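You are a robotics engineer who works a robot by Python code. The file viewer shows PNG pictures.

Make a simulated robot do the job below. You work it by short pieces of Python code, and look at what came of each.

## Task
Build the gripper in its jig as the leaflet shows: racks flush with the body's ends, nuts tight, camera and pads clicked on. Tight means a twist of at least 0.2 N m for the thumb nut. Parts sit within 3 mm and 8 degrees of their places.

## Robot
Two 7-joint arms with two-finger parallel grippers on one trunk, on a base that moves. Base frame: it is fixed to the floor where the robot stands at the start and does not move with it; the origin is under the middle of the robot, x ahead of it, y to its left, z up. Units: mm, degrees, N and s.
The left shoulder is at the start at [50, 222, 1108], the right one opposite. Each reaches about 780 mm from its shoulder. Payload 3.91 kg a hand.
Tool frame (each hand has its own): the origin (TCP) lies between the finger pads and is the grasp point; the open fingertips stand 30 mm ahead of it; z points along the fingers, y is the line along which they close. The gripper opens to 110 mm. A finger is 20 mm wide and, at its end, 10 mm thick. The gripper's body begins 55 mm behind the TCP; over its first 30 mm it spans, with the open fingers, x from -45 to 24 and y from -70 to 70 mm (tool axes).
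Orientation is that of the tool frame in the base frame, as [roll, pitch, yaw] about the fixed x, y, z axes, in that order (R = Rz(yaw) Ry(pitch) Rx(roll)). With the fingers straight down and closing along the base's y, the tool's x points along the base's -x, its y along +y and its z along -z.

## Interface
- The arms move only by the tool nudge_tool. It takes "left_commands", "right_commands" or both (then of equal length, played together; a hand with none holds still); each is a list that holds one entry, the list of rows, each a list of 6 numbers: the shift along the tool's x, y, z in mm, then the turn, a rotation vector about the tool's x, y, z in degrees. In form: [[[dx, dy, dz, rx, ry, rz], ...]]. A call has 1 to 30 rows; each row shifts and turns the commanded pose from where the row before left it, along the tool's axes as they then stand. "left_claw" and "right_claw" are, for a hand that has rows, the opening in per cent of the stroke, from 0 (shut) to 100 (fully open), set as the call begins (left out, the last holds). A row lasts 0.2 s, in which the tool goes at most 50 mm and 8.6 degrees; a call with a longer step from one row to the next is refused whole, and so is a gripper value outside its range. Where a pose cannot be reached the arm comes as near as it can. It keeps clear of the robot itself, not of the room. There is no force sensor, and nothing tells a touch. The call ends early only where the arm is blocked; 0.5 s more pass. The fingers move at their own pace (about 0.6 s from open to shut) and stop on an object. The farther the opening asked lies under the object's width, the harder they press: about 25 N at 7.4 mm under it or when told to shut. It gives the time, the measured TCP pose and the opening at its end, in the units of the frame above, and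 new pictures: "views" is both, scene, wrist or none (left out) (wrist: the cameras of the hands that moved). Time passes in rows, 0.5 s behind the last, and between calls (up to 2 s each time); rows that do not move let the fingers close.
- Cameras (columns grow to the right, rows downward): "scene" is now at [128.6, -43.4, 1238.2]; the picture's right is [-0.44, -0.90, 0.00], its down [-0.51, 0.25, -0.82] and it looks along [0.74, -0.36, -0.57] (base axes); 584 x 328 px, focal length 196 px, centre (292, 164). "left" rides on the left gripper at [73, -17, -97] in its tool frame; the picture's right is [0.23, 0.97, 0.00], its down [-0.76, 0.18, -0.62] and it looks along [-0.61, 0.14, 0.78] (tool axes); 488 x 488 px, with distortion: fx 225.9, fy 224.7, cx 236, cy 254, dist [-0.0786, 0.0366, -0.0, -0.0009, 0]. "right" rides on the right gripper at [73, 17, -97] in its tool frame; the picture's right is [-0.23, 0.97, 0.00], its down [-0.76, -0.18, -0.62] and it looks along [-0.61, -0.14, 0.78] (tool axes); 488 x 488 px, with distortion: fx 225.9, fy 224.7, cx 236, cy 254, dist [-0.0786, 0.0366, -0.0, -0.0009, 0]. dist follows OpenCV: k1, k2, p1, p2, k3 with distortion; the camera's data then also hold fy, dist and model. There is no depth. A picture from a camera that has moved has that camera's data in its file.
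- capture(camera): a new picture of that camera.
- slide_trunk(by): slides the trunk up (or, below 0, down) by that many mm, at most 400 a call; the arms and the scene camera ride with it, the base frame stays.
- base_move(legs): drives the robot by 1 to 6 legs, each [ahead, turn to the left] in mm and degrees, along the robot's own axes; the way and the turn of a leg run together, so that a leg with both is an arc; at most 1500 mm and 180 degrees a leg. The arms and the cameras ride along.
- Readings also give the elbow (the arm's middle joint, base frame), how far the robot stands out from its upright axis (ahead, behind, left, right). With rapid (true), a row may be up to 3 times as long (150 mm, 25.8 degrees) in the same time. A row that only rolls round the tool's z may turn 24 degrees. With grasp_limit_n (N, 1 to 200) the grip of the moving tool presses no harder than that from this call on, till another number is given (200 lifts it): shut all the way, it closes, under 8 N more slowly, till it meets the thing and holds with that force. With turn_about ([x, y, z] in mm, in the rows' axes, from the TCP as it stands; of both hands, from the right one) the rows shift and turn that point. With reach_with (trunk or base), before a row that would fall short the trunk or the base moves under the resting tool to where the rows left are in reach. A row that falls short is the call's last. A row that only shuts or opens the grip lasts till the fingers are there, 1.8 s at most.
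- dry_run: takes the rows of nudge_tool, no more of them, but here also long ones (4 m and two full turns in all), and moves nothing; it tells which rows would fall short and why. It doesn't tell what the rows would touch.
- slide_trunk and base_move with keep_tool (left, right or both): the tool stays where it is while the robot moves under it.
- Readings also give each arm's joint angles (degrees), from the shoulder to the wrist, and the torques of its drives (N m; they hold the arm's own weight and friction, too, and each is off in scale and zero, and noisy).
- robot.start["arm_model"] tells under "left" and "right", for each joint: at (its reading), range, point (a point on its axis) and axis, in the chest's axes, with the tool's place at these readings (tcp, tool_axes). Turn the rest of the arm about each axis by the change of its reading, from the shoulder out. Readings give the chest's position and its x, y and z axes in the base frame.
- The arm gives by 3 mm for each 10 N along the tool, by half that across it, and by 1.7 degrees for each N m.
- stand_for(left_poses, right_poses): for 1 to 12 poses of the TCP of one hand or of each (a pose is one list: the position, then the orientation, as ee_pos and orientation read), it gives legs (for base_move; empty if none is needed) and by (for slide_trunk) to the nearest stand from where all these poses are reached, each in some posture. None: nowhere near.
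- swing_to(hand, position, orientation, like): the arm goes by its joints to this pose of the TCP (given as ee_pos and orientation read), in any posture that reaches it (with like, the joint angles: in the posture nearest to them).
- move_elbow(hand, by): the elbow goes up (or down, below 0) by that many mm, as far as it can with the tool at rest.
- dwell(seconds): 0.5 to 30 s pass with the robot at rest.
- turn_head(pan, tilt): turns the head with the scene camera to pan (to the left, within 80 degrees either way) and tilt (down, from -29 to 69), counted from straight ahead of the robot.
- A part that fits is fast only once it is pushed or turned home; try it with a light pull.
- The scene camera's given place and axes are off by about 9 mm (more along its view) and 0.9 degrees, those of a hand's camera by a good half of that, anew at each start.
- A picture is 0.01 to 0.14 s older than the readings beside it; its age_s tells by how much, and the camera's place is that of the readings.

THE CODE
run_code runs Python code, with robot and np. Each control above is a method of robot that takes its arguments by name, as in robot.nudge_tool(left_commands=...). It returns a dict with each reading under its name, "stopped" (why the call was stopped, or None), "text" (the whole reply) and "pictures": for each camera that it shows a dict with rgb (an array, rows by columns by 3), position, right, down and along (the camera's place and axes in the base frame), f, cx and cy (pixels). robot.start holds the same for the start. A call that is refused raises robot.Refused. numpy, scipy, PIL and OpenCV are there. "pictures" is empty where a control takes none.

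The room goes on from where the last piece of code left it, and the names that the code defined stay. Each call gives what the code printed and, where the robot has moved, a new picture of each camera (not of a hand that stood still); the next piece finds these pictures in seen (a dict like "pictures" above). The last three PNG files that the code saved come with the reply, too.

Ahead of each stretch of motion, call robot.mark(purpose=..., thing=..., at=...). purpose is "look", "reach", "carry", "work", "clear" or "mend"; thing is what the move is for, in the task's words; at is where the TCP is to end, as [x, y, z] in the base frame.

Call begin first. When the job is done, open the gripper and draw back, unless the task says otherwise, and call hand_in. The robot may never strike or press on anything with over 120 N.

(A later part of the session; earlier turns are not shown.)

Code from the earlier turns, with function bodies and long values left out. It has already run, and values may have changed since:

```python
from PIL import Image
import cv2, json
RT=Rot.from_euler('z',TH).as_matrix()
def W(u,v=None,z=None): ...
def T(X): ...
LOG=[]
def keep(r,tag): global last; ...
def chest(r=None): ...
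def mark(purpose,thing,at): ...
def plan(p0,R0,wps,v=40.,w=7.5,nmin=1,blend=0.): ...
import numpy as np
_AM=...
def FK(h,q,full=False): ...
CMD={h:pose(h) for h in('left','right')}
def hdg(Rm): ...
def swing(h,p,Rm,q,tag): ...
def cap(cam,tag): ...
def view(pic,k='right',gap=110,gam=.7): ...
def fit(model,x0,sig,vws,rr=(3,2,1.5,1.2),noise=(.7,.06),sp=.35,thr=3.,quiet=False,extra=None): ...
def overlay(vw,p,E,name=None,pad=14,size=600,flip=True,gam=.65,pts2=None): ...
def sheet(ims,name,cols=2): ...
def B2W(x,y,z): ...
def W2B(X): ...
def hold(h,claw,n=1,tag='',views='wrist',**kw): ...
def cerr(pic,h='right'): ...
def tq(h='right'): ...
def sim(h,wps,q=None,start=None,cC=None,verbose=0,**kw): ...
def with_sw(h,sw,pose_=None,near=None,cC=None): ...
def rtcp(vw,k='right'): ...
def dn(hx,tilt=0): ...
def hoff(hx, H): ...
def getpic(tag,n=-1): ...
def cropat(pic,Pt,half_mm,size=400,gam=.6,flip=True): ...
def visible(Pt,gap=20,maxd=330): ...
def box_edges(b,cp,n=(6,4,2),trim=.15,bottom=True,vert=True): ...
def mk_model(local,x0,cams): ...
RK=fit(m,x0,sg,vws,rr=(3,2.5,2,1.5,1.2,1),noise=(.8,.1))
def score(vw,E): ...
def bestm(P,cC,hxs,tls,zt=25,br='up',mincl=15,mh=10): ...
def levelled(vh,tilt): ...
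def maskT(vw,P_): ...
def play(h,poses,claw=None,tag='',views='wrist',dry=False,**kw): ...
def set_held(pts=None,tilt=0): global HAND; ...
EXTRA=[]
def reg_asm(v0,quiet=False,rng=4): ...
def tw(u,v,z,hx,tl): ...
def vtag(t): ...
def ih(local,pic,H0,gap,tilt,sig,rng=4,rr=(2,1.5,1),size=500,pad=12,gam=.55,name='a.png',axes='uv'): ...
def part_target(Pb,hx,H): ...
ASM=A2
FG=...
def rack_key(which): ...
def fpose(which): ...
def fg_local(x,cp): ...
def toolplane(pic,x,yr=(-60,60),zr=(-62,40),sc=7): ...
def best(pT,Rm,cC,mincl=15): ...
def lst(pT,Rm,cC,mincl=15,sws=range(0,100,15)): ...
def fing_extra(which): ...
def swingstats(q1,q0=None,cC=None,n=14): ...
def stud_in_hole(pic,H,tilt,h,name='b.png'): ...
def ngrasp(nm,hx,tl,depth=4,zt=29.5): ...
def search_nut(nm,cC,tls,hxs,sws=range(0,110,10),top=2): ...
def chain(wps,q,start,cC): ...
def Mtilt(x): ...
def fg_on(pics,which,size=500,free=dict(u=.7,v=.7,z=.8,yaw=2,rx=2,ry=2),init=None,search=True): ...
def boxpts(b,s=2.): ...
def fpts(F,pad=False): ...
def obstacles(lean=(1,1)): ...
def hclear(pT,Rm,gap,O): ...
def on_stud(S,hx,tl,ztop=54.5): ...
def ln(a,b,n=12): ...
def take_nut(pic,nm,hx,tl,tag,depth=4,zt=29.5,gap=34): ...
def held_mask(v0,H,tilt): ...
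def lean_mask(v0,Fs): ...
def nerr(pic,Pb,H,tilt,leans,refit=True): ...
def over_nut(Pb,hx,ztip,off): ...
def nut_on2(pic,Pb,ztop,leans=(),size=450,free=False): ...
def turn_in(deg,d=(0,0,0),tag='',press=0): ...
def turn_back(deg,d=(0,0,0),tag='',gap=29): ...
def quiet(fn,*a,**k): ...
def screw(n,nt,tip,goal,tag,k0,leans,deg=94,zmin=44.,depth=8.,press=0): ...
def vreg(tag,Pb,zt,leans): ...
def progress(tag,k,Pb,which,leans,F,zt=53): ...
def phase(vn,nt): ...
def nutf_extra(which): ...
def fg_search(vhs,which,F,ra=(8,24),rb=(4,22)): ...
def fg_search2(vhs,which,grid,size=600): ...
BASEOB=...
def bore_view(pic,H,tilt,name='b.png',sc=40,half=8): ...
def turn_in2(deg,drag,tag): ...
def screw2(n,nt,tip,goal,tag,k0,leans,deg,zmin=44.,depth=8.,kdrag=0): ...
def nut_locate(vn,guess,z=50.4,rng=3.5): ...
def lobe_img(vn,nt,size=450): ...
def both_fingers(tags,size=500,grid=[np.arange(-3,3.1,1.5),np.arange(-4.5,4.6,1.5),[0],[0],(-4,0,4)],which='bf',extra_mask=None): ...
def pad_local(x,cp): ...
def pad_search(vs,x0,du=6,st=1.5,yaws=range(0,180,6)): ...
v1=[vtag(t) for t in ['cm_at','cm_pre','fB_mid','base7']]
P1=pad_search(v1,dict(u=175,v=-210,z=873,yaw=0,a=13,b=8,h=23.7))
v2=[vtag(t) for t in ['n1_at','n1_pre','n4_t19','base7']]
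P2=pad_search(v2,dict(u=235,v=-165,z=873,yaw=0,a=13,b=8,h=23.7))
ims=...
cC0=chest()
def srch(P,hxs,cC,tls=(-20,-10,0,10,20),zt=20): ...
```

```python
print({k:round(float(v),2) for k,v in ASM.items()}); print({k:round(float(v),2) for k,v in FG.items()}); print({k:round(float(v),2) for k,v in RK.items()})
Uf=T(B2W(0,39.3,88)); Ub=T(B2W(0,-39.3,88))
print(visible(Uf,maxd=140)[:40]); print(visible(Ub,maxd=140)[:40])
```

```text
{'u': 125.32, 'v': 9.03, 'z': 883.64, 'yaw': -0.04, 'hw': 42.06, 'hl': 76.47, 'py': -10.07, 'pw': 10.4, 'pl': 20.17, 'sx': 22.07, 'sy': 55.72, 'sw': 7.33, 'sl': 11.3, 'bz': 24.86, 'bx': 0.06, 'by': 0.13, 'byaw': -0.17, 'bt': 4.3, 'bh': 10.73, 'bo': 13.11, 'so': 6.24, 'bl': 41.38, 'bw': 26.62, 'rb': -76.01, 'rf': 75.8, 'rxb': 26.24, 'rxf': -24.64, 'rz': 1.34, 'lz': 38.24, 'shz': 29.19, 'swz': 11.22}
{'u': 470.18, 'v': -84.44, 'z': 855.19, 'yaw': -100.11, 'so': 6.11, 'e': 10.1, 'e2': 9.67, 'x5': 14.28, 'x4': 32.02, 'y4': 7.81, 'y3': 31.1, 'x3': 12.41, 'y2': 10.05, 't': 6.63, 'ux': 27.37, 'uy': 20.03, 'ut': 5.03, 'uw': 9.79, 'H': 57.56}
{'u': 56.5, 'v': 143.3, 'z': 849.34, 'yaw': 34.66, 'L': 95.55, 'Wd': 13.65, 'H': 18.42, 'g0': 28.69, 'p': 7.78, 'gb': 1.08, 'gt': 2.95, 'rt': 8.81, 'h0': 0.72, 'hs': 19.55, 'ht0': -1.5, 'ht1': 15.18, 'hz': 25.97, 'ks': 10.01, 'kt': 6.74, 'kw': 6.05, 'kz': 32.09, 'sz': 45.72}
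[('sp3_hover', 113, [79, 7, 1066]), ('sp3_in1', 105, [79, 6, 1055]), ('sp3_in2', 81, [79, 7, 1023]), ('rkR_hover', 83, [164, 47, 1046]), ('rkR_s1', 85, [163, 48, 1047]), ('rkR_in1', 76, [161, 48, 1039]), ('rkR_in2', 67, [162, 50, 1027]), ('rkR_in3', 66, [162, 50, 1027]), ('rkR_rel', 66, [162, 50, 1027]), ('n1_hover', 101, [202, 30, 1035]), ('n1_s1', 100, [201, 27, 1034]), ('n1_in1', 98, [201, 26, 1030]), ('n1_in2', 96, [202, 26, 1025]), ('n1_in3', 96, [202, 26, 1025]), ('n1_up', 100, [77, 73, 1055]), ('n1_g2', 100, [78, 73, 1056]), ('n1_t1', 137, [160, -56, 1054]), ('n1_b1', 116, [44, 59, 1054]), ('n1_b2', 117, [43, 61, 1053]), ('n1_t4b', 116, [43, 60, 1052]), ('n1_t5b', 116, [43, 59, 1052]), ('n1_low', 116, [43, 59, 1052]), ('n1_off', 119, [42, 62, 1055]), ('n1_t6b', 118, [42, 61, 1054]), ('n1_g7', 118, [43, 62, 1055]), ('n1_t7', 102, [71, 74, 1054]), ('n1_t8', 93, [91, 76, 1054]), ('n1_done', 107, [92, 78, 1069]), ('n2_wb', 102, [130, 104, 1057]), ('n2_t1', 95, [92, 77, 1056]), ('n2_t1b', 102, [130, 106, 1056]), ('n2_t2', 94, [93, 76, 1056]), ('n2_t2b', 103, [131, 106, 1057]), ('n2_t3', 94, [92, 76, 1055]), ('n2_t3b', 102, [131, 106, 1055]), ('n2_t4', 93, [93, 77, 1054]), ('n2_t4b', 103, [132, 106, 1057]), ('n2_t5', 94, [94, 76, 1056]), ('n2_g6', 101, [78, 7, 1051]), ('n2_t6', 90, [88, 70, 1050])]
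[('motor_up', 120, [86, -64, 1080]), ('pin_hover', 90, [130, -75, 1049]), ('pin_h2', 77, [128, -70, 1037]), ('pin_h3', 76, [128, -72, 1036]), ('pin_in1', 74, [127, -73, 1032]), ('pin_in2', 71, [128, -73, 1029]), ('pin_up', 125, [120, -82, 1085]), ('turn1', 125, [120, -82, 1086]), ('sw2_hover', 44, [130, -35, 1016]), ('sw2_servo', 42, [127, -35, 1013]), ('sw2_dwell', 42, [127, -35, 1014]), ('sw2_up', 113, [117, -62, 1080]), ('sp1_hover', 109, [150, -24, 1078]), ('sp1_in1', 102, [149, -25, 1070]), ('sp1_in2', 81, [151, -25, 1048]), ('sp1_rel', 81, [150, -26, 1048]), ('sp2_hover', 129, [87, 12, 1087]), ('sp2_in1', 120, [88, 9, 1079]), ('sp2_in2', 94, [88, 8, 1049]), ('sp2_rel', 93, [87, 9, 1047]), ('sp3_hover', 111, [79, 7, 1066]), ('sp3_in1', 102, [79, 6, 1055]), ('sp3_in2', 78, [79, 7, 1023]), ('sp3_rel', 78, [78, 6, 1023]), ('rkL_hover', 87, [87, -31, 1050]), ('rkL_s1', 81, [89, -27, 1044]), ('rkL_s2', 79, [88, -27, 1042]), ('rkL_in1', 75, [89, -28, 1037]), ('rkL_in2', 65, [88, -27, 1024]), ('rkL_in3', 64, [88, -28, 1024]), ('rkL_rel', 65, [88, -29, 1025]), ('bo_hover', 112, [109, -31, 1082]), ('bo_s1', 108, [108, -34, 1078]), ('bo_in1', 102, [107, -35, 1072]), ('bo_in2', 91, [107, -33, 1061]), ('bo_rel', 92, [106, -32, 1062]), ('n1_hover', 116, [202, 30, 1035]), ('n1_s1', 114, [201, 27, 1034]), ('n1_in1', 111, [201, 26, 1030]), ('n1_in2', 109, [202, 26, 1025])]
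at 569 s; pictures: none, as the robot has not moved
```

```python
def vis2(P,tags):
    return [x for x in visible(P,gap=23,maxd=150) if x[0].startswith(tags)]
print(vis2(Uf,('n3','n4','fB_m'))); print(vis2(Ub,('n3','n4','fB_m')))
ims=[cropat(getpic(t),Uf,28,400) for t in ['n4_t19','n4_slide','fB_m3b']]+[cropat(getpic(t),Ub,28,400) for t in ['n3_t17','n3_b16','fB_m1']]
sheet(ims,'a.png',3)
Image.fromarray((255*(getpic('n4_slide')['rgb'][::-1,::-1]/255.)**.6).astype(np.uint8)).resize((900,900),Image.BICUBIC).save('b.png')
```

```text
[('n3_s1', 123, [140, 42, 1093]), ('n3_in1', 118, [139, 43, 1089]), ('n3_in2', 116, [140, 42, 1086]), ('n3_in3', 115, [140, 42, 1085]), ('n3_b1', 110, [184, 41, 1065]), ('n3_b2', 109, [184, 42, 1064]), ('n3_b6', 109, [184, 43, 1063]), ('n3_b16', 102, [140, -2, 1060]), ('fB_m3', 136, [194, 19, 1086]), ('fB_m3b', 136, [194, 19, 1086]), ('n4_wb', 125, [77, -15, 1069]), ('n4_t1', 112, [184, 18, 1063]), ('n4_b1', 120, [79, -15, 1063]), ('n4_t2', 113, [185, 17, 1062]), ('n4_b2', 122, [77, -15, 1064]), ('n4_t3', 113, [185, 18, 1063]), ('n4_b3', 120, [78, -14, 1063]), ('n4_t4', 113, [184, 17, 1063]), ('n4_b4', 123, [77, -17, 1063]), ('n4_t5', 114, [182, 16, 1065]), ('n4_b5', 124, [74, -16, 1065]), ('n4_t6', 111, [181, 18, 1063]), ('n4_b6', 123, [73, -17, 1062]), ('n4_t7', 111, [180, 18, 1063]), ('n4_b7', 123, [73, -14, 1064]), ('n4_t8', 112, [183, 17, 1063]), ('n4_b8', 123, [73, -14, 1064]), ('n4_t9', 113, [183, 17, 1063]), ('n4_b9', 123, [74, -15, 1063]), ('n4_t10', 112, [184, 17, 1062]), ('n4_b10', 123, [73, -15, 1063]), ('n4_t11', 115, [184, 15, 1064]), ('n4_b11', 123, [73, -16, 1062]), ('n4_t12', 112, [184, 18, 1063]), ('n4_b12', 121, [73, -13, 1062]), ('n4_t13', 113, [184, 17, 1063]), ('n4_b13', 123, [73, -16, 1063]), ('n4_t14', 112, [183, 16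, 1062]), ('n4_b14', 121, [73, -14, 1062]), ('n4_t15', 112, [184, 17, 1063]), ('n4_b15', 121, [73, -14, 1060]), ('n4_t16', 111, [184, 16, 1060]), ('n4_b16', 121, [73, -14, 1060]), ('n4_t17', 109, [183, 17, 1059]), ('n4_t18', 108, [182, 17, 1058]), ('n4_t19', 108, [181, 19, 1059]), ('n4_slide', 108, [182, 18, 1058])]
[('n3_s1', 142, [140, 42, 1093]), ('n3_in1', 139, [139, 43, 1089]), ('n3_in2', 137, [140, 42, 1086]), ('n3_in3', 136, [140, 42, 1085]), ('n3_wb', 132, [186, 40, 1065]), ('n3_t1', 113, [69, 2, 1065]), ('n3_b1', 131, [184, 41, 1065]), ('n3_t2', 114, [69, 2, 1065]), ('n3_b2', 131, [184, 42, 1064]), ('n3_t3', 112, [70, 3, 1063]), ('n3_b3', 130, [184, 41, 1064]), ('n3_t4', 111, [69, 1, 1062]), ('n3_b4', 129, [185, 40, 1062]), ('n3_t5', 112, [69, 2, 1063]), ('n3_b5', 130, [184, 41, 1062]), ('n3_t6', 112, [69, 2, 1063]), ('n3_b6', 131, [184, 43, 1063]), ('n3_t7', 112, [68, 2, 1063]), ('n3_b7', 129, [185, 41, 1061]), ('n3_t8', 112, [68, 2, 1062]), ('n3_b8', 131, [186, 41, 1063]), ('n3_t9', 111, [69, 0, 1063]), ('n3_b9', 128, [183, 40, 1061]), ('n3_t10', 111, [67, 2, 1061]), ('n3_b10', 131, [185, 41, 1063]), ('n3_t11', 111, [68, 2, 1061]), ('n3_b11', 129, [184, 41, 1061]), ('n3_t12', 111, [68, 2, 1061]), ('n3_b12', 129, [184, 40, 1062]), ('n3_t13', 110, [69, 3, 1061]), ('n3_b13', 129, [184, 40, 1063]), ('n3_t14', 112, [67, 2, 1061]), ('n3_b14', 128, [184, 40, 1061]), ('n3_t15', 111, [67, 1, 1061]), ('n3_b15', 129, [184, 42, 1061]), ('n3_t16', 112, [68, 3, 1062]), ('n3_t17', 100, [81, -6, 1059]), ('fB_m3', 142, [194, 19, 1086]), ('fB_m3b', 142, [194, 19, 1086]), ('n4_s1', 137, [167, -61, 1099]), ('n4_in1', 132, [169, -61, 1093]), ('n4_in2', 131, [170, -61, 1091]), ('n4_in3', 130, [169, -60, 1090]), ('n4_wb', 109, [77, -15, 1069]), ('n4_t1', 119, [184, 18, 1063]), ('n4_t2',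 118, [185, 17, 1062]), ('n4_t3', 119, [185, 18, 1063]), ('n4_t4', 118, [184, 17, 1063]), ('n4_t5', 119, [182, 16, 1065]), ('n4_t6', 117, [181, 18, 1063]), ('n4_t10', 118, [184, 17, 1062]), ('n4_t11', 119, [184, 15, 1064]), ('n4_t16', 116, [184, 16, 1060]), ('n4_slide', 114, [182, 18, 1058])]
at 569 s; pictures: a.png, b.png
```

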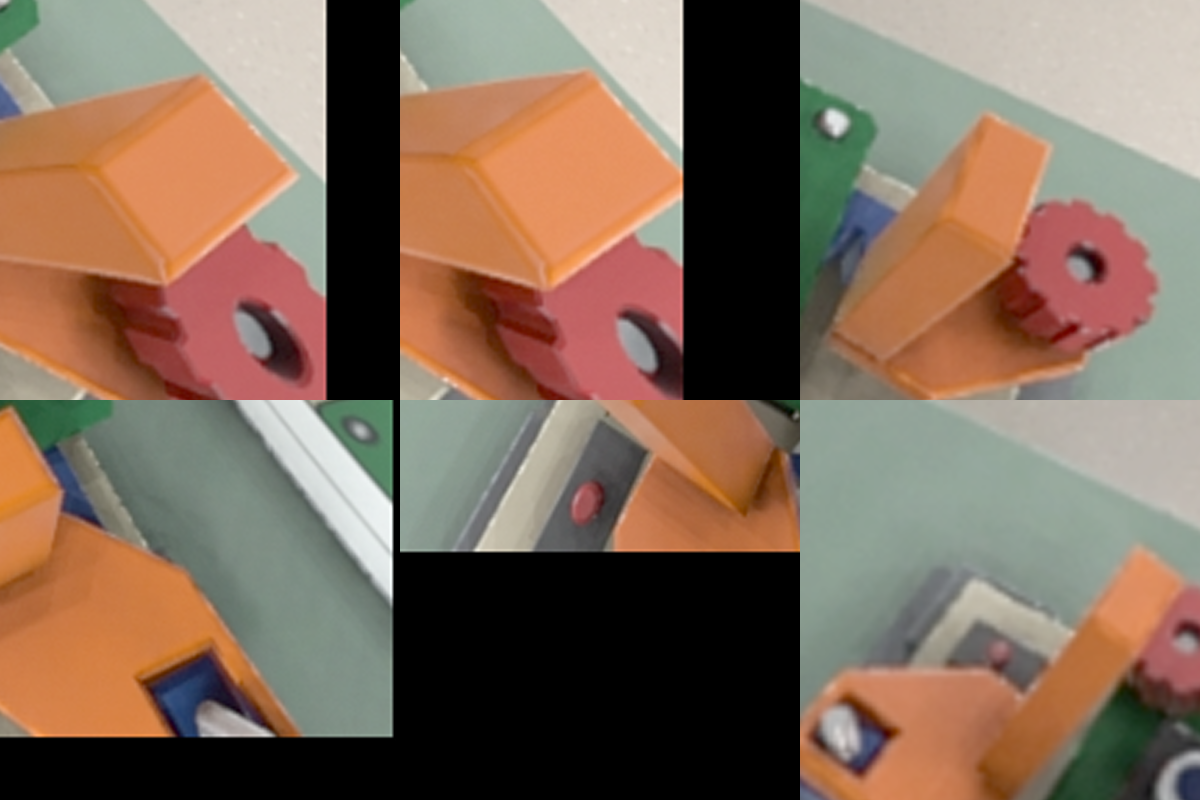

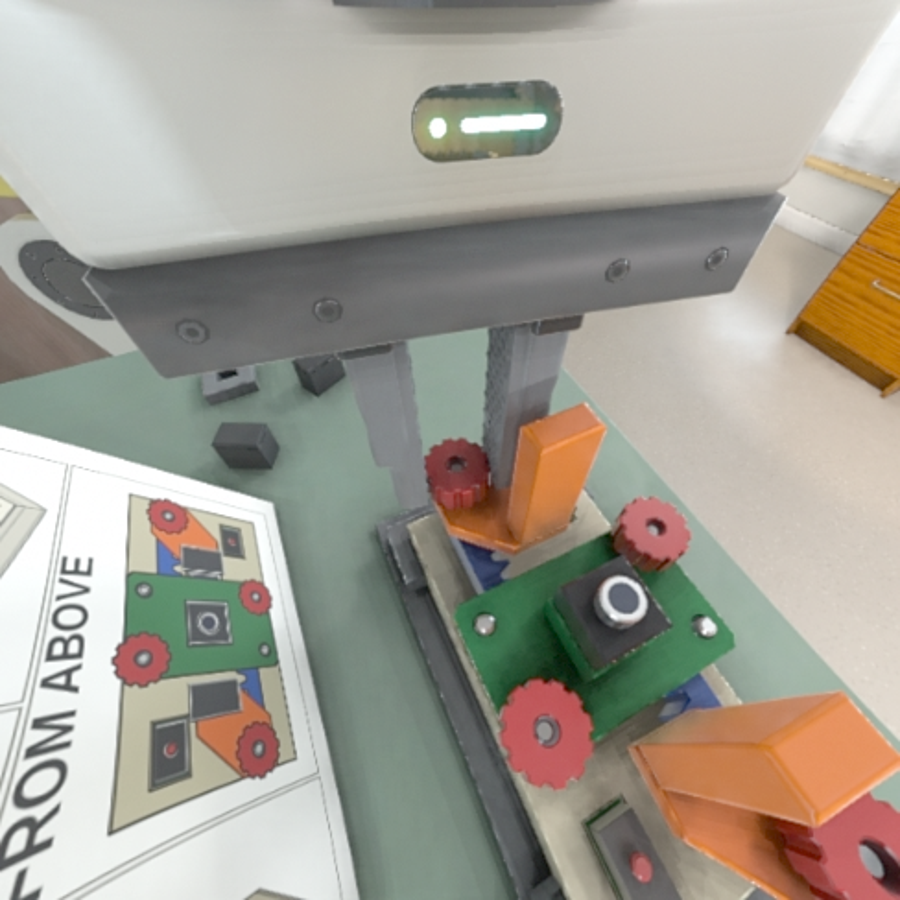

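```python
q0=np.array(last['right_joint angles'],float); print(q0, T(CMD['right'][0]).round(2), hdg(CMD['right'][1]))
tp1=8.
def pad_grasp(P_,hx,tl,depth=18.):
    # tips (true, tool (-1.4,-.3,32.8) from the camera-derived TCP) 'depth' under the pad's top; tool axis through the pad's middle at mid-contact
    Rm=RT.T@dn(hx,tl); c=np.array([P_['u'],P_['v'],P_['z']-depth/2]); return c-Rm@np.array([-1.4,-.3,32.8-depth/2])
P1['z']=P2['z']=874.2
for tl in (0,5,8,12,16):
    print('tilt',tl); g=pad_grasp(P1,116.8,tl); p0=T(CMD['right'][0]); R0=CMD['right'][1]
    wps=[(W(*(p0+[0,-1,20])),R0),tw(p0[0]+6,p0[1]-45,p0[2]+24,88,tl*.25),tw(g[0]-3,g[1]+6,g[2]+45,116.8,tl),tw(*g,116.8,tl)]
    q=sim('right',wps)
    tf=T(B2W(0,39.3,91.5+25+8-18+32.8))
    q2=sim('right',[tw(g[0],g[1],g[2]+50,116.8,tl),tw(150,-110,tf[2]+12,103,tl),tw(tf[0],tf[1],tf[2]+3,90,tl),tw(tf[0],tf[1],tf[2]-30,90,tl)],q=q,start=tw(*g,116.8,tl))
```

```text
[ 22.9  96.4 -44.  112.9  87.1 -68.1 -80.6] [148.1 -59.5 955.1] 78.19999999999992
tilt 0
 sim: arm 17 hand 61 err 0.0 jm 46 elbow_u 422 sw 73 q [13, 88, -53, 137, 58, -65, -84]
 sim: arm 23 hand 67 err 0.0 jm 24 elbow_u 430 sw 94 q [28, 82, -29, 86, 83, -88, -113]
tilt 5
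 sim: arm 18 hand 61 err 0.0 jm 46 elbow_u 422 sw 73 q [14, 88, -52, 133, 66, -65, -90]
 sim: arm 17 hand 65 err 0.0 jm 20 elbow_u 428 sw 97 q [31, 80, -30, 81, 85, -92, -116]
tilt 8
 sim: arm 18 hand 60 err 0.0 jm 46 elbow_u 422 sw 74 q [15, 88, -52, 131, 71, -65, -94]
 sim: arm 12 hand 65 err 0.0 jm 18 elbow_u 427 sw 99 q [33, 78, -30, 78, 87, -95, -118]
tilt 12
 sim: arm 17 hand 59 err 0.0 jm 46 elbow_u 422 sw 74 q [16, 87, -51, 128, 77, -66, -99]
 sim: arm 8 hand 63 err 0.0 jm 15 elbow_u 424 sw 101 q [35, 76, -31, 73, 88, -98, -121]
tilt 16
 sim: arm 14 hand 58 err 0.0 jm 44 elbow_u 422 sw 75 q [16, 86, -51, 125, 83, -68, -103]
 sim: arm 7 hand 63 err 0.0 jm 11 elbow_u 421 sw 103 q [38, 74, -32, 69, 89, -101, -123]
at 569 s; pictures: none, as the robot has not moved
```

```python
print(BASEOB.shape)
Fs=quiet(both_fingers,['n4_t19','n4_slide']) if 0 else None
OBall=np.vstack([BASEOB,fpts(fpose('b')),fpts(fpose('f'))])
def swing_h(q0,q1,gap,O,n=20):
    cC=chest(); out=[]
    for s in np.linspace(0,1,n+1):
        p_,R_=FK('right',q0+s*(q1-q0)); p_=T(cC[0]+cC[1]@p_); out.append((p_,hclear(p_,cC[1]@R_,gap,O)))
    return out
p0=T(CMD['right'][0]); R0=CMD['right'][1]
up=[(W(*(p0+[0,0,22])),R0),(W(*(p0+[3,-22,34])),R0)]
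qa=sim('right',up)
for tl in (5,8,12):
    g=pad_grasp(P1,116.8,tl); pre=tw(g[0]-3,g[1]+6,g[2]+50,116.8,tl)
    for sw in (35,45,55):
        q1=with_sw('right',sw,pre,near=np.array([-48,110,1,130,80,-44,-90.]))
        if q1 is None: continue
        o=swing_h(qa,q1,33,OBall)
        print(tl,sw,q1.round().astype(int).tolist(),swingstats(q1,qa),'hclear',round(min(a[1] for a in o),1))
        q=sim('right',[tw(*g,116.8,tl)],q=q1,start=pre)
        q2=sim('right',[tw(g[0],g[1],g[2]+50,116.8,tl),tw(150,-110,tf[2]+12,103,tl),tw(tf[0],tf[1],tf[2]+3,90,tl),tw(tf[0],tf[1],tf[2]-30,90,tl)],q=q,start=tw(*g,116.8,tl))
```

```text
(1264, 3)
 sim: arm 71 hand 80 err 0.0 jm 44 elbow_u 423 sw 73 q [25, 101, -42, 119, 90, -71, -77]
5 35 [-31, 128, -14, 137, 84, -32, -85] (85, 58, 939, 10) hclear 32.9
 sim: arm 56 hand 61 err 0.0 jm 18 elbow_u 294 sw 37 q [-48, 122, -5, 133, 68, -33, -74]
 sim: arm 66 hand 65 err 0.0 jm 17 elbow_u 361 sw 44 q [-35, 117, -3, 81, 129, -60, -127]
5 45 [-27, 119, -14, 137, 82, -41, -87] (85, 58, 939, 7) hclear 32.9
 sim: arm 56 hand 61 err 0.0 jm 19 elbow_u 330 sw 47 q [-47, 113, -2, 133, 69, -42, -79]
 sim: arm 66 hand 65 err 0.0 jm 23 elbow_u 377 sw 49 q [-35, 114, 0, 81, 124, -62, -124]
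5 55 [-22, 110, -15, 137, 80, -51, -89] (85, 59, 939, 6) hclear 32.9
 sim: arm 56 hand 61 err 0.0 jm 18 elbow_u 371 sw 60 q [-48, 101, 4, 133, 68, -53, -85]
 sim: arm 56 hand 65 err 0.0 jm 26 elbow_u 394 sw 55 q [-35, 110, 5, 81, 119, -66, -122]
8 35 [-32, 128, -14, 135, 93, -32, -94] (85, 58, 939, 10) hclear 32.9
 sim: arm 55 hand 60 err 0.0 jm 18 elbow_u 292 sw 34 q [-48, 125, -6, 131, 77, -29, -81]
 sim: arm 65 hand 65 err 0.0 jm 18 elbow_u 362 sw 44 q [-38, 117, -1, 78, 132, -63, -130]
8 45 [-28, 119, -13, 135, 89, -42, -93] (85, 59, 939, 6) hclear 32.9
 sim: arm 55 hand 60 err 0.0 jm 19 elbow_u 329 sw 45 q [-47, 114, -2, 131, 77, -40, -85]
 sim: arm 65 hand 65 err 0.0 jm 23 elbow_u 378 sw 49 q [-38, 114, 3, 78, 128, -65, -128]
8 55 [-22, 110, -14, 135, 86, -51, -94] (85, 60, 939, 5) hclear 32.9
 sim: arm 55 hand 60 err 0.0 jm 19 elbow_u 365 sw 58 q [-47, 103, 4, 131, 75, -51, -89]
 sim: arm 65 hand 65 err 0.0 jm 25 elbow_u 393 sw 54 q [-38, 111, 7, 78, 123, -68, -126]
12 35 [-32, 127, -14, 132, 104, -33, -105] (85, 57, 938, 10) hclear 32.9
 sim: arm 54 hand 59 err 0.0 jm 17 elbow_u 290 sw 30 q [-49, 128, -7, 128, 93, -26, -94]
 sim: arm 63 hand 63 err 0.0 jm 19 elbow_u 361 sw 43 q [-42, 117, 1, 73, 137, -66, -134]
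12 45 [-29, 118, -12, 132, 98, -42, -102] (85, 59, 938, 6) hclear 32.9
 sim: arm 54 hand 59 err 0.0 jm 18 elbow_u 327 sw 43 q [-48, 116, -2, 128, 87, -38, -94]
 sim: arm 63 hand 63 err 0.0 jm 22 elbow_u 376 sw 47 q [-42, 115, 5, 73, 133, -68, -132]
12 55 [-24, 110, -12, 132, 93, -52, -100] (85, 60, 938, 4) hclear 32.9
 sim: arm 54 hand 59 err 0.0 jm 18 elbow_u 361 sw 55 q [-48, 105, 4, 128, 83, -49, -96]
 sim: arm 63 hand 63 err 0.0 jm 23 elbow_u 391 sw 52 q [-43, 112, 9, 73, 129, -70, -130]
at 569 s; pictures: none, as the robot has not moved
```

```python
p0=T(CMD['right'][0]); R0=CMD['right'][1]
Fb=dict(fpose('b'),rx=0,ry=0); pb=T(B2W(20.8,-65,33.9)); Fb.update(u=pb[0],v=pb[1])
print('clear',hclear(p0+[-.3,1.4,.8],R0,44,np.vstack([BASEOB,fpts(Fb)])))
tp1=8.; hx1=116.8
up=[(W(*(p0+[0,0,22])),R0),(W(*(p0+[3,-22,34])),R0)]
ps=[CMD['right']]*2+plan(*CMD['right'],up,18,4,1,.6); print(len(ps))
play('right',ps,dry=True)
mark('clear','thumb nut',up[-1][0])
play('right',ps,claw=40,tag='n4_off')
```

```text
clear 5.56049624076055
6
every row is in reach
right t=570.9 T=[150.6 -81.3 990.5] err=[-0.5  0.2  1.3] rot=[ 0.1 -0.  -0.1] gap=43.5 elbow=[ 426.1  -99.1 1271.4] q=[30, 100, -46, 119, 90, -72, -77] stop=None
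at 571 s; pictures: scene, right
```

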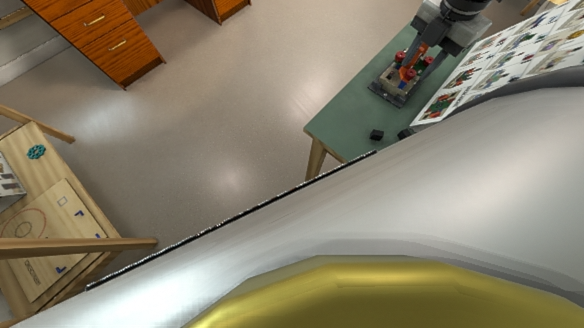

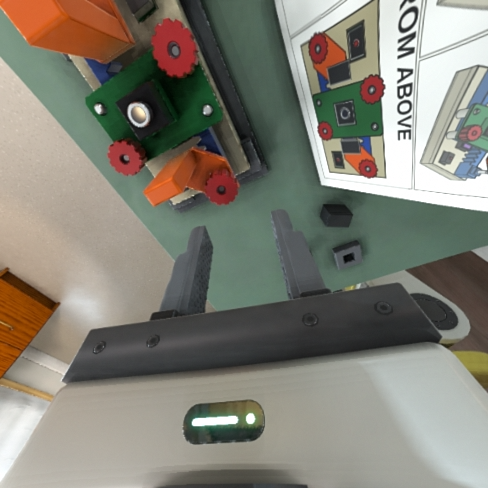

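```python
qa=np.array(last['right_joint angles'],float)
g=pad_grasp(P1,hx1,tp1); pre=tw(g[0]-3,g[1]+6,g[2]+42,hx1,tp1)
q1=with_sw('right',48,pre,near=np.array([-28,119,-13,135,89,-42,-93.])); print(q1.round(),swingstats(q1,qa),min(a[1] for a in swing_h(qa,q1,44,OBall)))
mark('reach','pad',W(*g))
swing('right',*pre,q1,'p1_pre'); pic=cap('right','p1_pre'); cerr(pic)
vw=view(pic,gap=44,gam=.55); m=mk_model(pad_local,P1,[T(vw['p']['position'])])
overlay(vw,vw['p'],m(P1),'a.png',pad=40)
```

```text
[-29. 115. -12. 134.  87. -44. -92.] (81, 55, 931, 8) 30.868392160591792
right t=573.3 T=[ 172.9 -201.8  930.2] err=[-1.7  0.  -0.4] rot=[0.2 0.  0.2] gap=43.5 elbow=[ 345.2  -87.3 1322.1] q=[-28, 114, -12, 134, 86, -46, -92] stop=None
  true-cmd [0.41, 0.65, 0.53] [0.26, -0.07, 0.2]
at 573 s; pictures: scene, right, a.png
```

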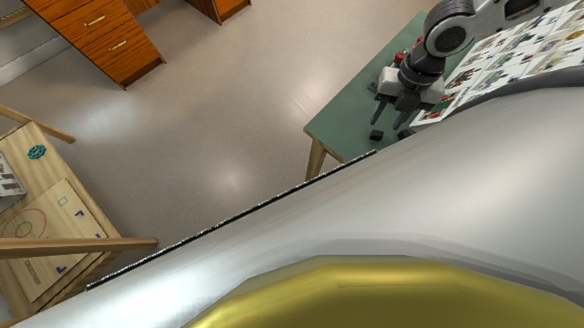

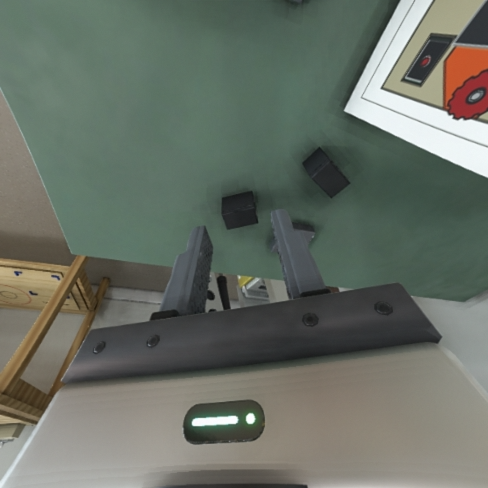

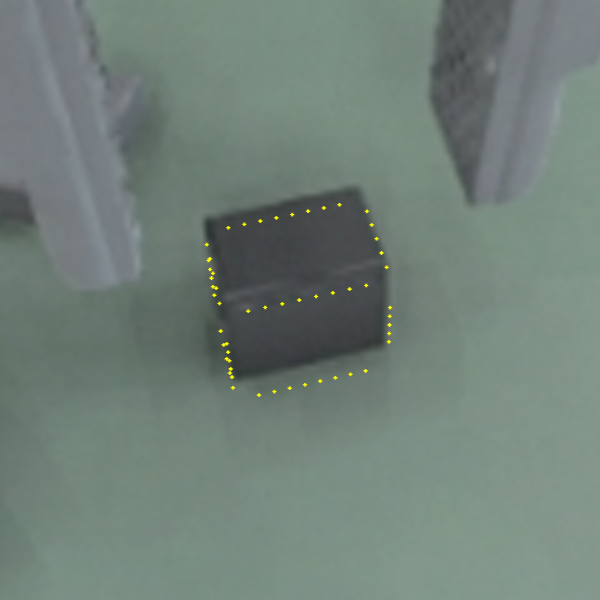

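```python
PD=dict(a=13.3,b=8.4,h=25.0)
P1n=pad_search([vw],dict(P1,**PD),du=5,st=1,yaws=[24,27,30]); P2n=pad_search([vw],dict(P2,**PD),du=5,st=1,yaws=[151,153.5,156])
ims=[]
for P_ in (P1n,P2n):
    m=mk_model(pad_local,P_,[T(vw['p']['position'])]); x=fit(m,P_,dict(u=2,v=2,z=1.,yaw=3),[vw],noise=None,rr=(2,1.5,1),thr=2.); P_.update(x); ims.append(overlay(vw,vw['p'],m(x),None,size=500,pad=10,gam=.5))
sheet(ims,'a.png')
print(T(rtcp(vw)[0]).round(2),T(CMD['right'][0]).round(2))
```

```text
[[1082.0, 27.0, 180.4, -215.2], [1026.4, 30.0, 180.4, -215.2], [1011.0, 27.0, 180.4, -216.2]]
[[1011.1, 153.5, 235.9, -167.7], [933.3, 153.5, 236.9, -167.7], [819.5, 156.0, 235.9, -167.7]]
u=180.56(0.12) v=-215.06(0.33) z=874.10(0.49) yaw=26.66(0.49)
  n/med [(53, 0.21)] 
u=235.51(0.29) v=-167.45(0.19) z=874.82(0.49) yaw=152.97(0.27)
  n/med [(54, 0.18)] 
[ 175.  -201.2  931.1] [ 174.6 -201.8  930.6]
at 573 s; pictures: a.png
```

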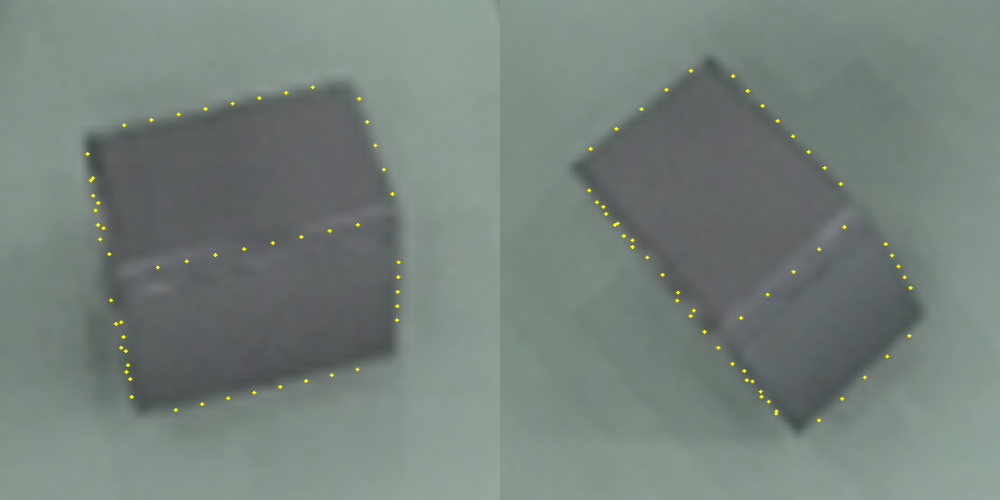

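```python
hx1=P1n['yaw']+90
g=pad_grasp(P1n,hx1,tp1)-[.4,.65,.5]; print(g.round(2))
ps=plan(*CMD['right'],[tw(g[0],g[1],g[2]+20,hx1,tp1),tw(*g,hx1,tp1)],18,4,1,.5); print(len(ps))
play('right',ps,dry=True)
mark('reach','pad',W(*g))
pic=play('right',ps,tag='p1_at')['pictures']['right']; cerr(pic)
H0=dict(u=0,v=0,z=0,yaw=90,**PD)
def pad_H(P_,vw,tilt):
    tp,Rl=levelled(vw,tilt); d=Rl.T@(np.array([P_['u'],P_['v'],P_['z']])-tp); return dict(u=d[0],v=d[1],z=d[2],yaw=(P_['yaw']-np.degrees(np.arctan2(Rl[1,0],Rl[0,0])))%180,**PD)
Hp=pad_H(P1n,view(pic,gap=44),tp1); print({k:round(float(v),2) for k,v in Hp.items()})
Hp=ih(pad_local,pic,Hp,44,tp1,dict(u=1,v=1,z=1,yaw=2),rng=0)
```

```text
[ 178.3 -211.4  888. ]
3
every row is in reach
right t=574.3 T=[ 178.6 -210.8  889. ] err=[0.3 0.6 1. ] rot=[0.2 0.  0.3] gap=43.5 elbow=[ 335.1  -74.  1285.8] q=[-47, 110, 0, 132, 75, -45, -86] stop=None
  true-cmd [0.37, 2.62, 0.92] [0.3, -0.2, 0.19]
{'u': -6.52, 'v': 1.27, 'z': -14.77, 'yaw': 89.8, 'a': 13.3, 'b': 8.4, 'h': 25.0}
u=-5.85(0.27) v=0.75(0.07) z=-15.75(0.30) yaw=91.71(0.40)
  n/med [(50, 0.18)]
at 574 s; pictures: scene, right, a.png
```

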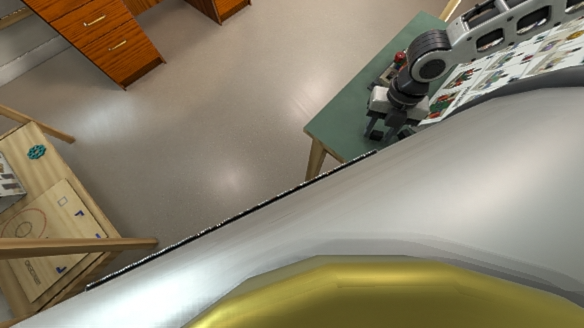

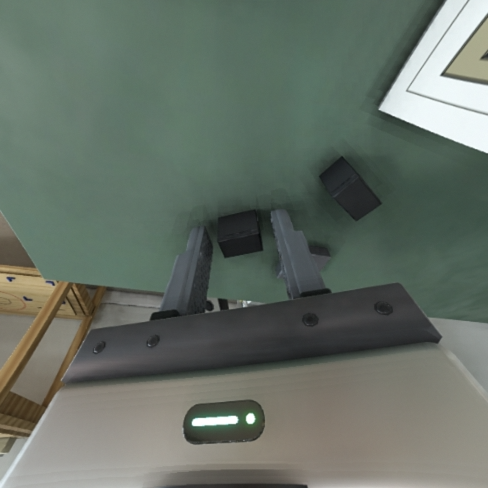

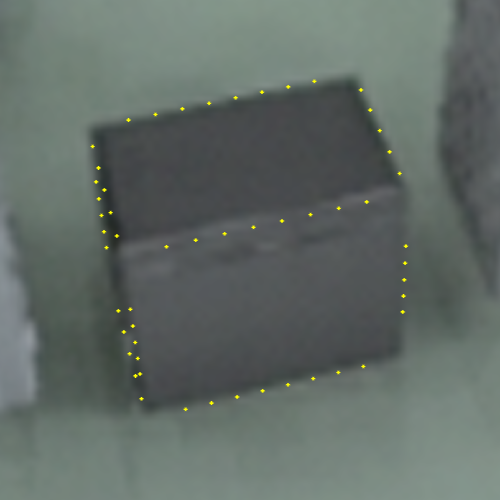

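```python
pic=hold('right',0,n=1,tag='p1_grip')['pictures']['right']; cerr(pic)
Hp=ih(pad_local,pic,dict(Hp,v=.3,yaw=90),last['right_finger_gap'],tp1,dict(u=1,v=.5,z=1,yaw=1),rng=0)
```

```text
right t=574.9 T=[ 178.7 -210.6  889. ] err=[0.4 0.7 1. ] rot=[0.3 0.  0. ] gap=26.5 elbow=[ 335.1  -74.  1285.8] q=[-47, 110, 0, 132, 75, -45, -86] stop=None
  true-cmd [0.4, 2.79, 0.87] [0.32, -0.14, 0.17]
u=-6.40(0.37) v=0.30(0.50) z=-15.88(0.42) yaw=90.54(0.61)
  n/med [(16, 0.06)]
at 575 s; pictures: scene, right, a.png
```

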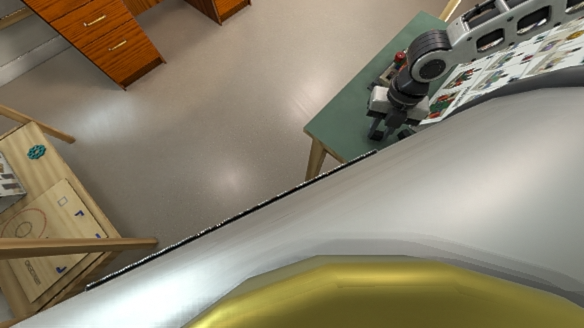

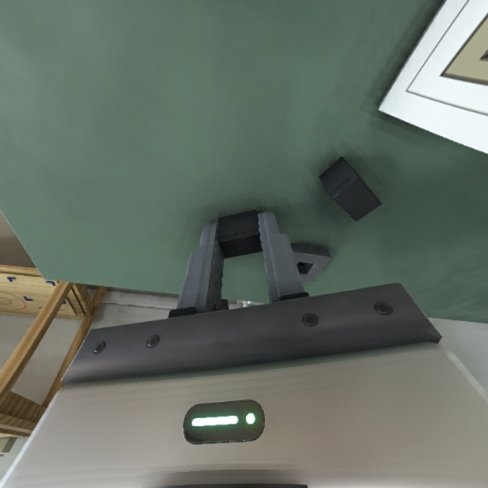

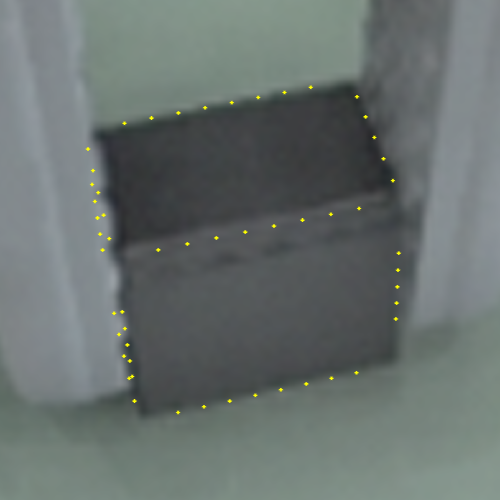

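```python
Hp.update(u=-6.2,v=.3,z=-15.8,yaw=90.)
set_held([[Hp['u']+a,Hp['v']+b,Hp['z']+c] for a in(-8.4,8.4) for b in(-13.3,13.3) for c in(0,-25)],tp1)
hxt=86.
tg=part_target((1.7,36.4,91.5+20+25),hxt,Hp)-[-.3,1.4,.8]; print(tg.round(1))
p0=T(CMD['right'][0])
wps=[tw(p0[0],p0[1],p0[2]+35,hx1,tp1),tw(165,-165,1005,110,tp1),tw(146,-85,tg[2]+2,100,tp1),tw(tg[0]+2,tg[1]-25,tg[2]+3,hxt,tp1),tw(*tg,hxt,tp1)]
sim('right',wps,verbose=4)
ps=plan(*CMD['right'],wps,36,6,1,1.0); print(len(ps))
Fb=dict(fpose('b'),rx=0,ry=0); OBall=np.vstack([BASEOB,fpts(Fb),fpts(fpose('f'))])
for p_,R_ in ps:
    pt=T(p_); bot=pt+hoff(hdg(R_),dict(Hp,z=Hp['z']-25)); print(pt.round(),round(hclear(pt,R_,26.5,OBall)),round(np.linalg.norm(OBall-bot,axis=1).min()))
play('right',ps,dry=True)
```

```text
[ 128.1   50.2 1035.1]
   [178, -211, 898] [-42, 109, -3, 133, 76, -46, -87] sw 52 el [340, -78, 1289] cl 65 65 e 0.0
   [171, -185, 969] [-13, 118, -20, 134, 98, -48, -99] sw 49 el [363, -103, 1355] cl 124 76 e 0.0
   [157, -131, 1019] [-2, 121, -24, 125, 114, -55, -110] sw 51 el [383, -120, 1376] cl 153 96 e 0.0
   [142, -57, 1037] [-5, 118, -20, 108, 121, -63, -115] sw 53 el [380, -111, 1363] cl 162 117 e 0.0
   [131, 21, 1037] [-18, 114, -8, 88, 124, -69, -118] sw 55 el [358, -94, 1337] cl 145 127 e 0.0
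   [128, 50, 1035] [-28, 114, -1, 78, 126, -71, -123] sw 54 el [342, -89, 1327] cl 141 129 e 0.0
 sim: arm 65 hand 65 err 0.0 jm 24 elbow_u 384 sw 54 q [-28, 114, -1, 78, 126, -71, -123]
11
[ 178. -211.  906.] 60 161
[ 175. -201.  938.] 65 143
[ 171. -185.  969.] 72 126
[ 165. -165.  996.] 87 111
[ 159. -138. 1015.] 91 96
[ 151. -106. 1028.] 73 80
[ 145.  -72. 1035.] 45 49
[ 139.  -38. 1038.] 29 24
[ 134.   -3. 1038.] 32 27
[ 130.   33. 1037.] 29 26
[ 128.   50. 1035.] 27 19
every row is in reach
at 575 s; pictures: scene
```

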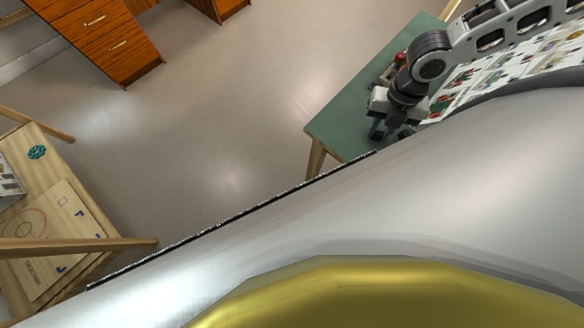

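```python
mark('carry','pad',W(tg[0],tg[1],tg[2]-42))
pic=play('right',ps,tag='p1_hover')['pictures']['right']; cerr(pic)
Image.fromarray((255*(pic['rgb'][::-1,::-1]/255.)**.6).astype(np.uint8)).resize((976,976),Image.BICUBIC).save('b.png')
Hp2=ih(pad_local,pic,Hp,26.5,tp1,dict(u=1,z=1,yaw=1),rng=0); tq()
```

```text
right t=577.5 T=[ 126.8   49.8 1034.8] err=[-1.3 -0.4 -0.3] rot=[-0.3  0.1  0.1] gap=26.5 elbow=[ 337.6  -89.6 1325.8] q=[-28, 114, 0, 78, 127, -71, -124] stop=None
  true-cmd [-0.32, 0.87, -0.05] [-0.39, -0.09, 0.13]
u=-6.80(0.37) z=-16.41(0.43) yaw=90.22(0.61)
  n/med [(19, 0.13)] 
  torques [7.95, 16.46, 3.53, -1.81, 0.06, -0.04, 0.03]
at 578 s; pictures: scene, right, b.png, a.png
```

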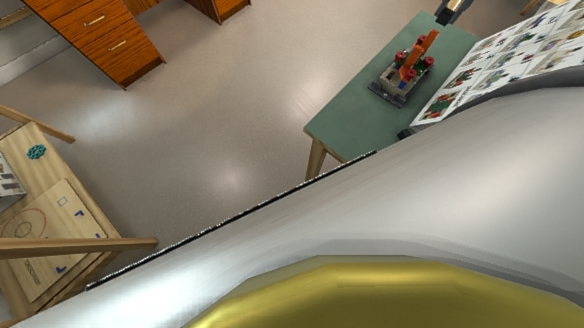

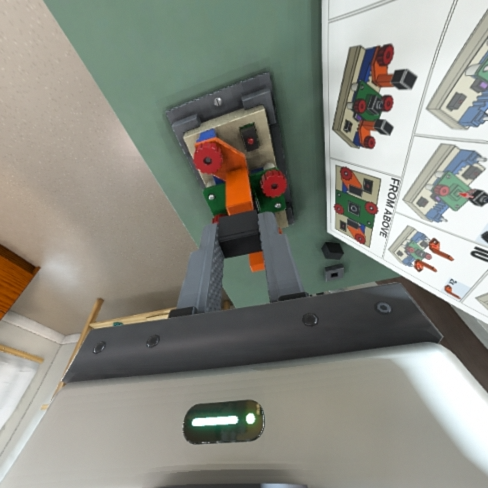

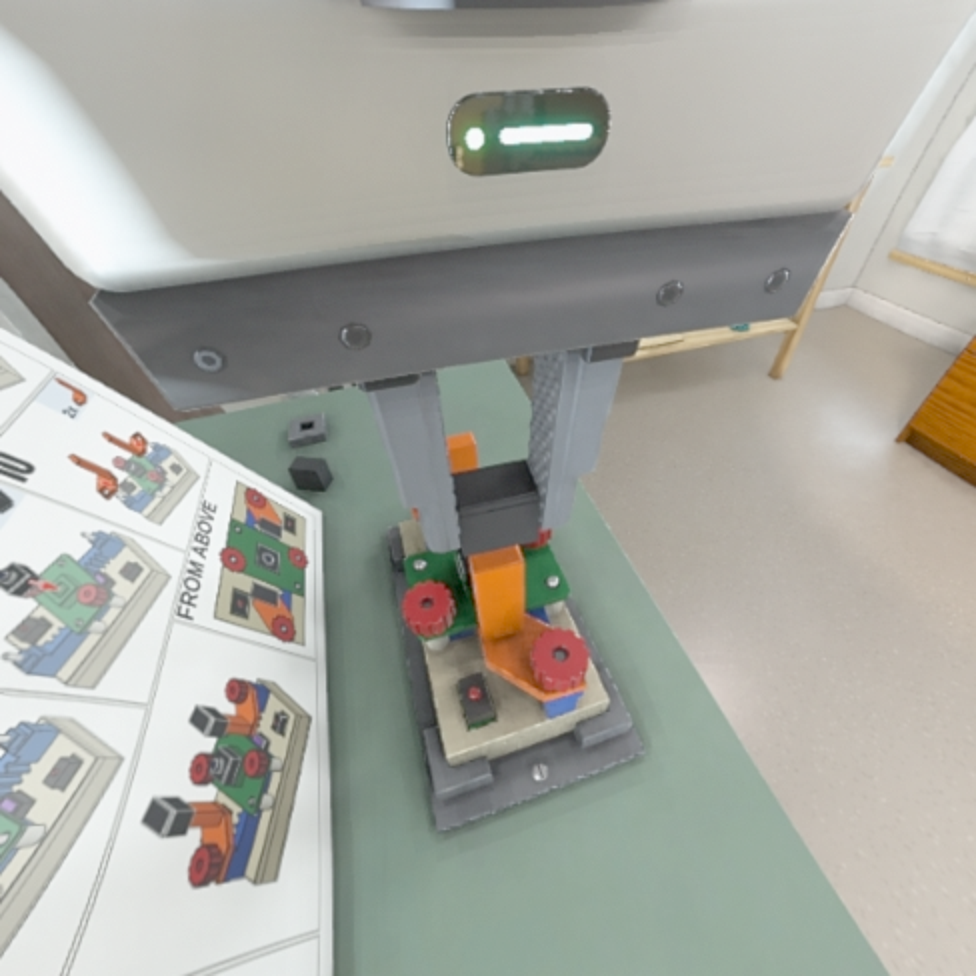

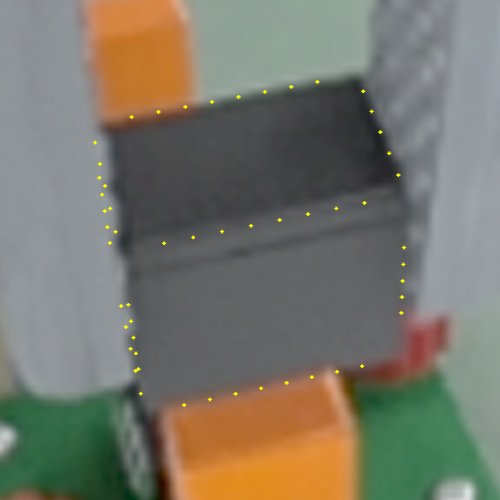

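```python
print(len(EXTRA)); 
for f in EXTRA:
    try: print(f.__name__, [np.round(b,1).tolist() for b in f(ASM,np.array([0,100,200.]))[1]])
    except Exception as e: print(e)
def pad_mask(v0,H,tilt,m=1.):
    tp,Rl=levelled(v0,tilt); return maskT(v0,[tp+Rl@[H['u']+a,H['v']+b,H['z']+c] for a in(-8.4-m,8.4+m) for b in(-13.3-m,13.3+m) for c in(m,-25-m)])
def pad_err(tag,H,tilt,w,F0=None,size=450,free=dict(u=1.,v=1.,z=.4,yaw=3,rx=.7,ry=.7)):
    e_=[e for e in LOG if e['tag']==tag and e['cam']=='right'][-1]; v0=view(e_['p'],gap=e_['r']['right_finger_gap']); pad_mask(v0,H,tilt); m0=v0['m'].copy()
    vh=reg_asm(lean_mask(v0,[dict(fpose(k),rx=0,ry=0) for k in 'bf']),quiet=True); vh=dict(vh,m=m0); ov=overlay(vh,vh['p'],reg_asm.E,None,size=size)
    k=rack_key(w)[0] if F0 is None else W2B(W(F0['u'],F0['v'],F0['z']))
    vv=maskT(dict(vh,m=m0.copy()),[T(B2W(k[0]+13*np.cos(a),k[1]+13*np.sin(a),c)) for a in np.arange(12)*np.pi/6 for c in(37,51)])
    if F0 is None: F=quiet(fg_search2,[vv],w,[np.arange(-4.5,4.6,1.5),np.arange(-4.5,4.6,1.5),[0],[0],(-4,0,4)],size); F0=dict(F,rx=0,ry=0,z=fpose(w)['z'])
    F=quiet(fg_on,[vv],w,search=False,free=free,init={k_:F0[k_] for k_ in('u','v','z','yaw','rx','ry')},size=size)
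    U=np.array([F['u'],F['v'],F['z']])+Mtilt(F)@[FG['ux'],FG['uy'],FG['H']]
    tp,Rl=levelled(vh,tilt); bot=tp+Rl@[H['u'],H['v'],H['z']-25]; yw=(np.degrees(np.arctan2(Rl[1,0],Rl[0,0]))+H['yaw']-90-F['yaw']+90)%180-90
    print(w,'hole',W2B(W(F['u'],F['v'],F['z'])).round(2).tolist(),'yaw',round(F['yaw']-ASM['yaw'],1),'tilt',round(F['rx'],1),round(F['ry'],1),'top',W2B(W(*U)).round(2).tolist())
    print('  move by',(U-bot)[:2].round(2).tolist(),'gap',round(bot[2]-U[2],2),'yaw err',round(yw,2),'lean',np.degrees(Rl[:2,2]).round(2).tolist(),'tcp-cmd',(tp-T(CMD['right'][0])).round(2).tolist())
    sheet([fg_on.imgs[0],ov],'a.png'); pad_err.vh=vh; pad_err.tp=tp; return F,U-bot,yw
Hp.update(u=-6.4,z=-15.9)
Ff,e,yw=pad_err('p1_hover',Hp,tp1,'f',size=600)
```

```text
6
<lambda> [[-46.0, -21.0, -29.5, -4.5, 25.2, 42.9]]
<lambda> [[20.9, 45.9, 4.6, 29.6, 25.0, 42.7]]
<lambda> [[-12.3, 12.3, -12.3, 12.3, 35.3, 49.5], [-6, 6, -6, 6, 49, 57]]
f [[8.5, 30.5, -77.0, -51.0, 26.8, 35.3], [-2.5, 23.5, -66.0, -42.0, 26.8, 35.3], [-12.5, 12.5, -54.0, -32.5, 26.8, 35.3], [-12.0, 11.0, -45.0, -32.0, 27.3, 93.3]]
f [[-28.9, -6.9, 50.8, 76.8, 26.8, 35.3], [-21.9, 4.1, 41.8, 65.8, 26.8, 35.3], [-10.9, 14.1, 32.3, 53.8, 26.8, 35.3], [-9.4, 13.6, 31.8, 44.8, 27.3, 93.3]]
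f [[-30.4, -5.4, 53.3, 78.3, 33.0, 51.5]]
f hole [-16.25, 65.34, 34.18] yaw -94.7 tilt -0.4 1.1 top [2.57, 36.83, 91.59]
  move by [1.54, -1.56] gap 18.44 yaw err 0.72 lean [-0.09, 0.39] tcp-cmd [-1.01, 3.87, -0.61]
at 578 s; pictures: a.png
```

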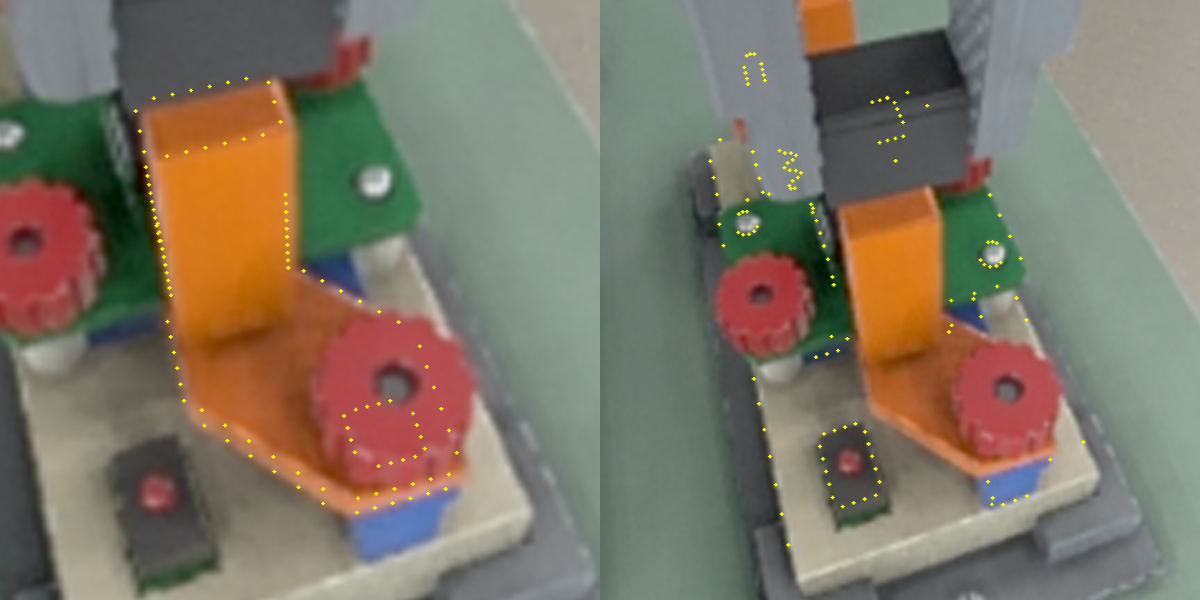

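```python
vh=pad_err.vh
U=np.array([Ff['u'],Ff['v'],Ff['z']])+Mtilt(Ff)@[FG['ux'],FG['uy'],FG['H']]
def up_local(x,cp): return box_edges((-x['a'],x['a'],-x['b'],x['b'],-55,0),cp,n=(8,4,14),trim=.15,bottom=False),[]
X0=dict(u=U[0]-1,v=U[1],z=U[2],yaw=Ff['yaw']+90,a=9.9,b=5.)
m=mk_model(up_local,X0,[T(vh['p']['position'])]); 
a=overlay(vh,vh['p'],m(X0),None,size=700,pad=10,gam=.8)
b=overlay(vh,vh['p'],m(X0)[:0] if 0 else m(X0),None,size=700,pad=10,gam=.8); x0,y0,sc,size,fl=overlay.box
M=np.array([[sc,0,(.5-x0)*sc-.5],[0,sc,(.5-y0)*sc-.5]]); b=cv2.warpAffine((255*(vh['raw']['rgb']/255.)**.8).astype(np.uint8),M,(size,size),flags=cv2.INTER_NEAREST)[::-1,::-1]
sheet([a,np.ascontiguousarray(b)],'a.png')
```

```text
at 578 s; pictures: a.png
```

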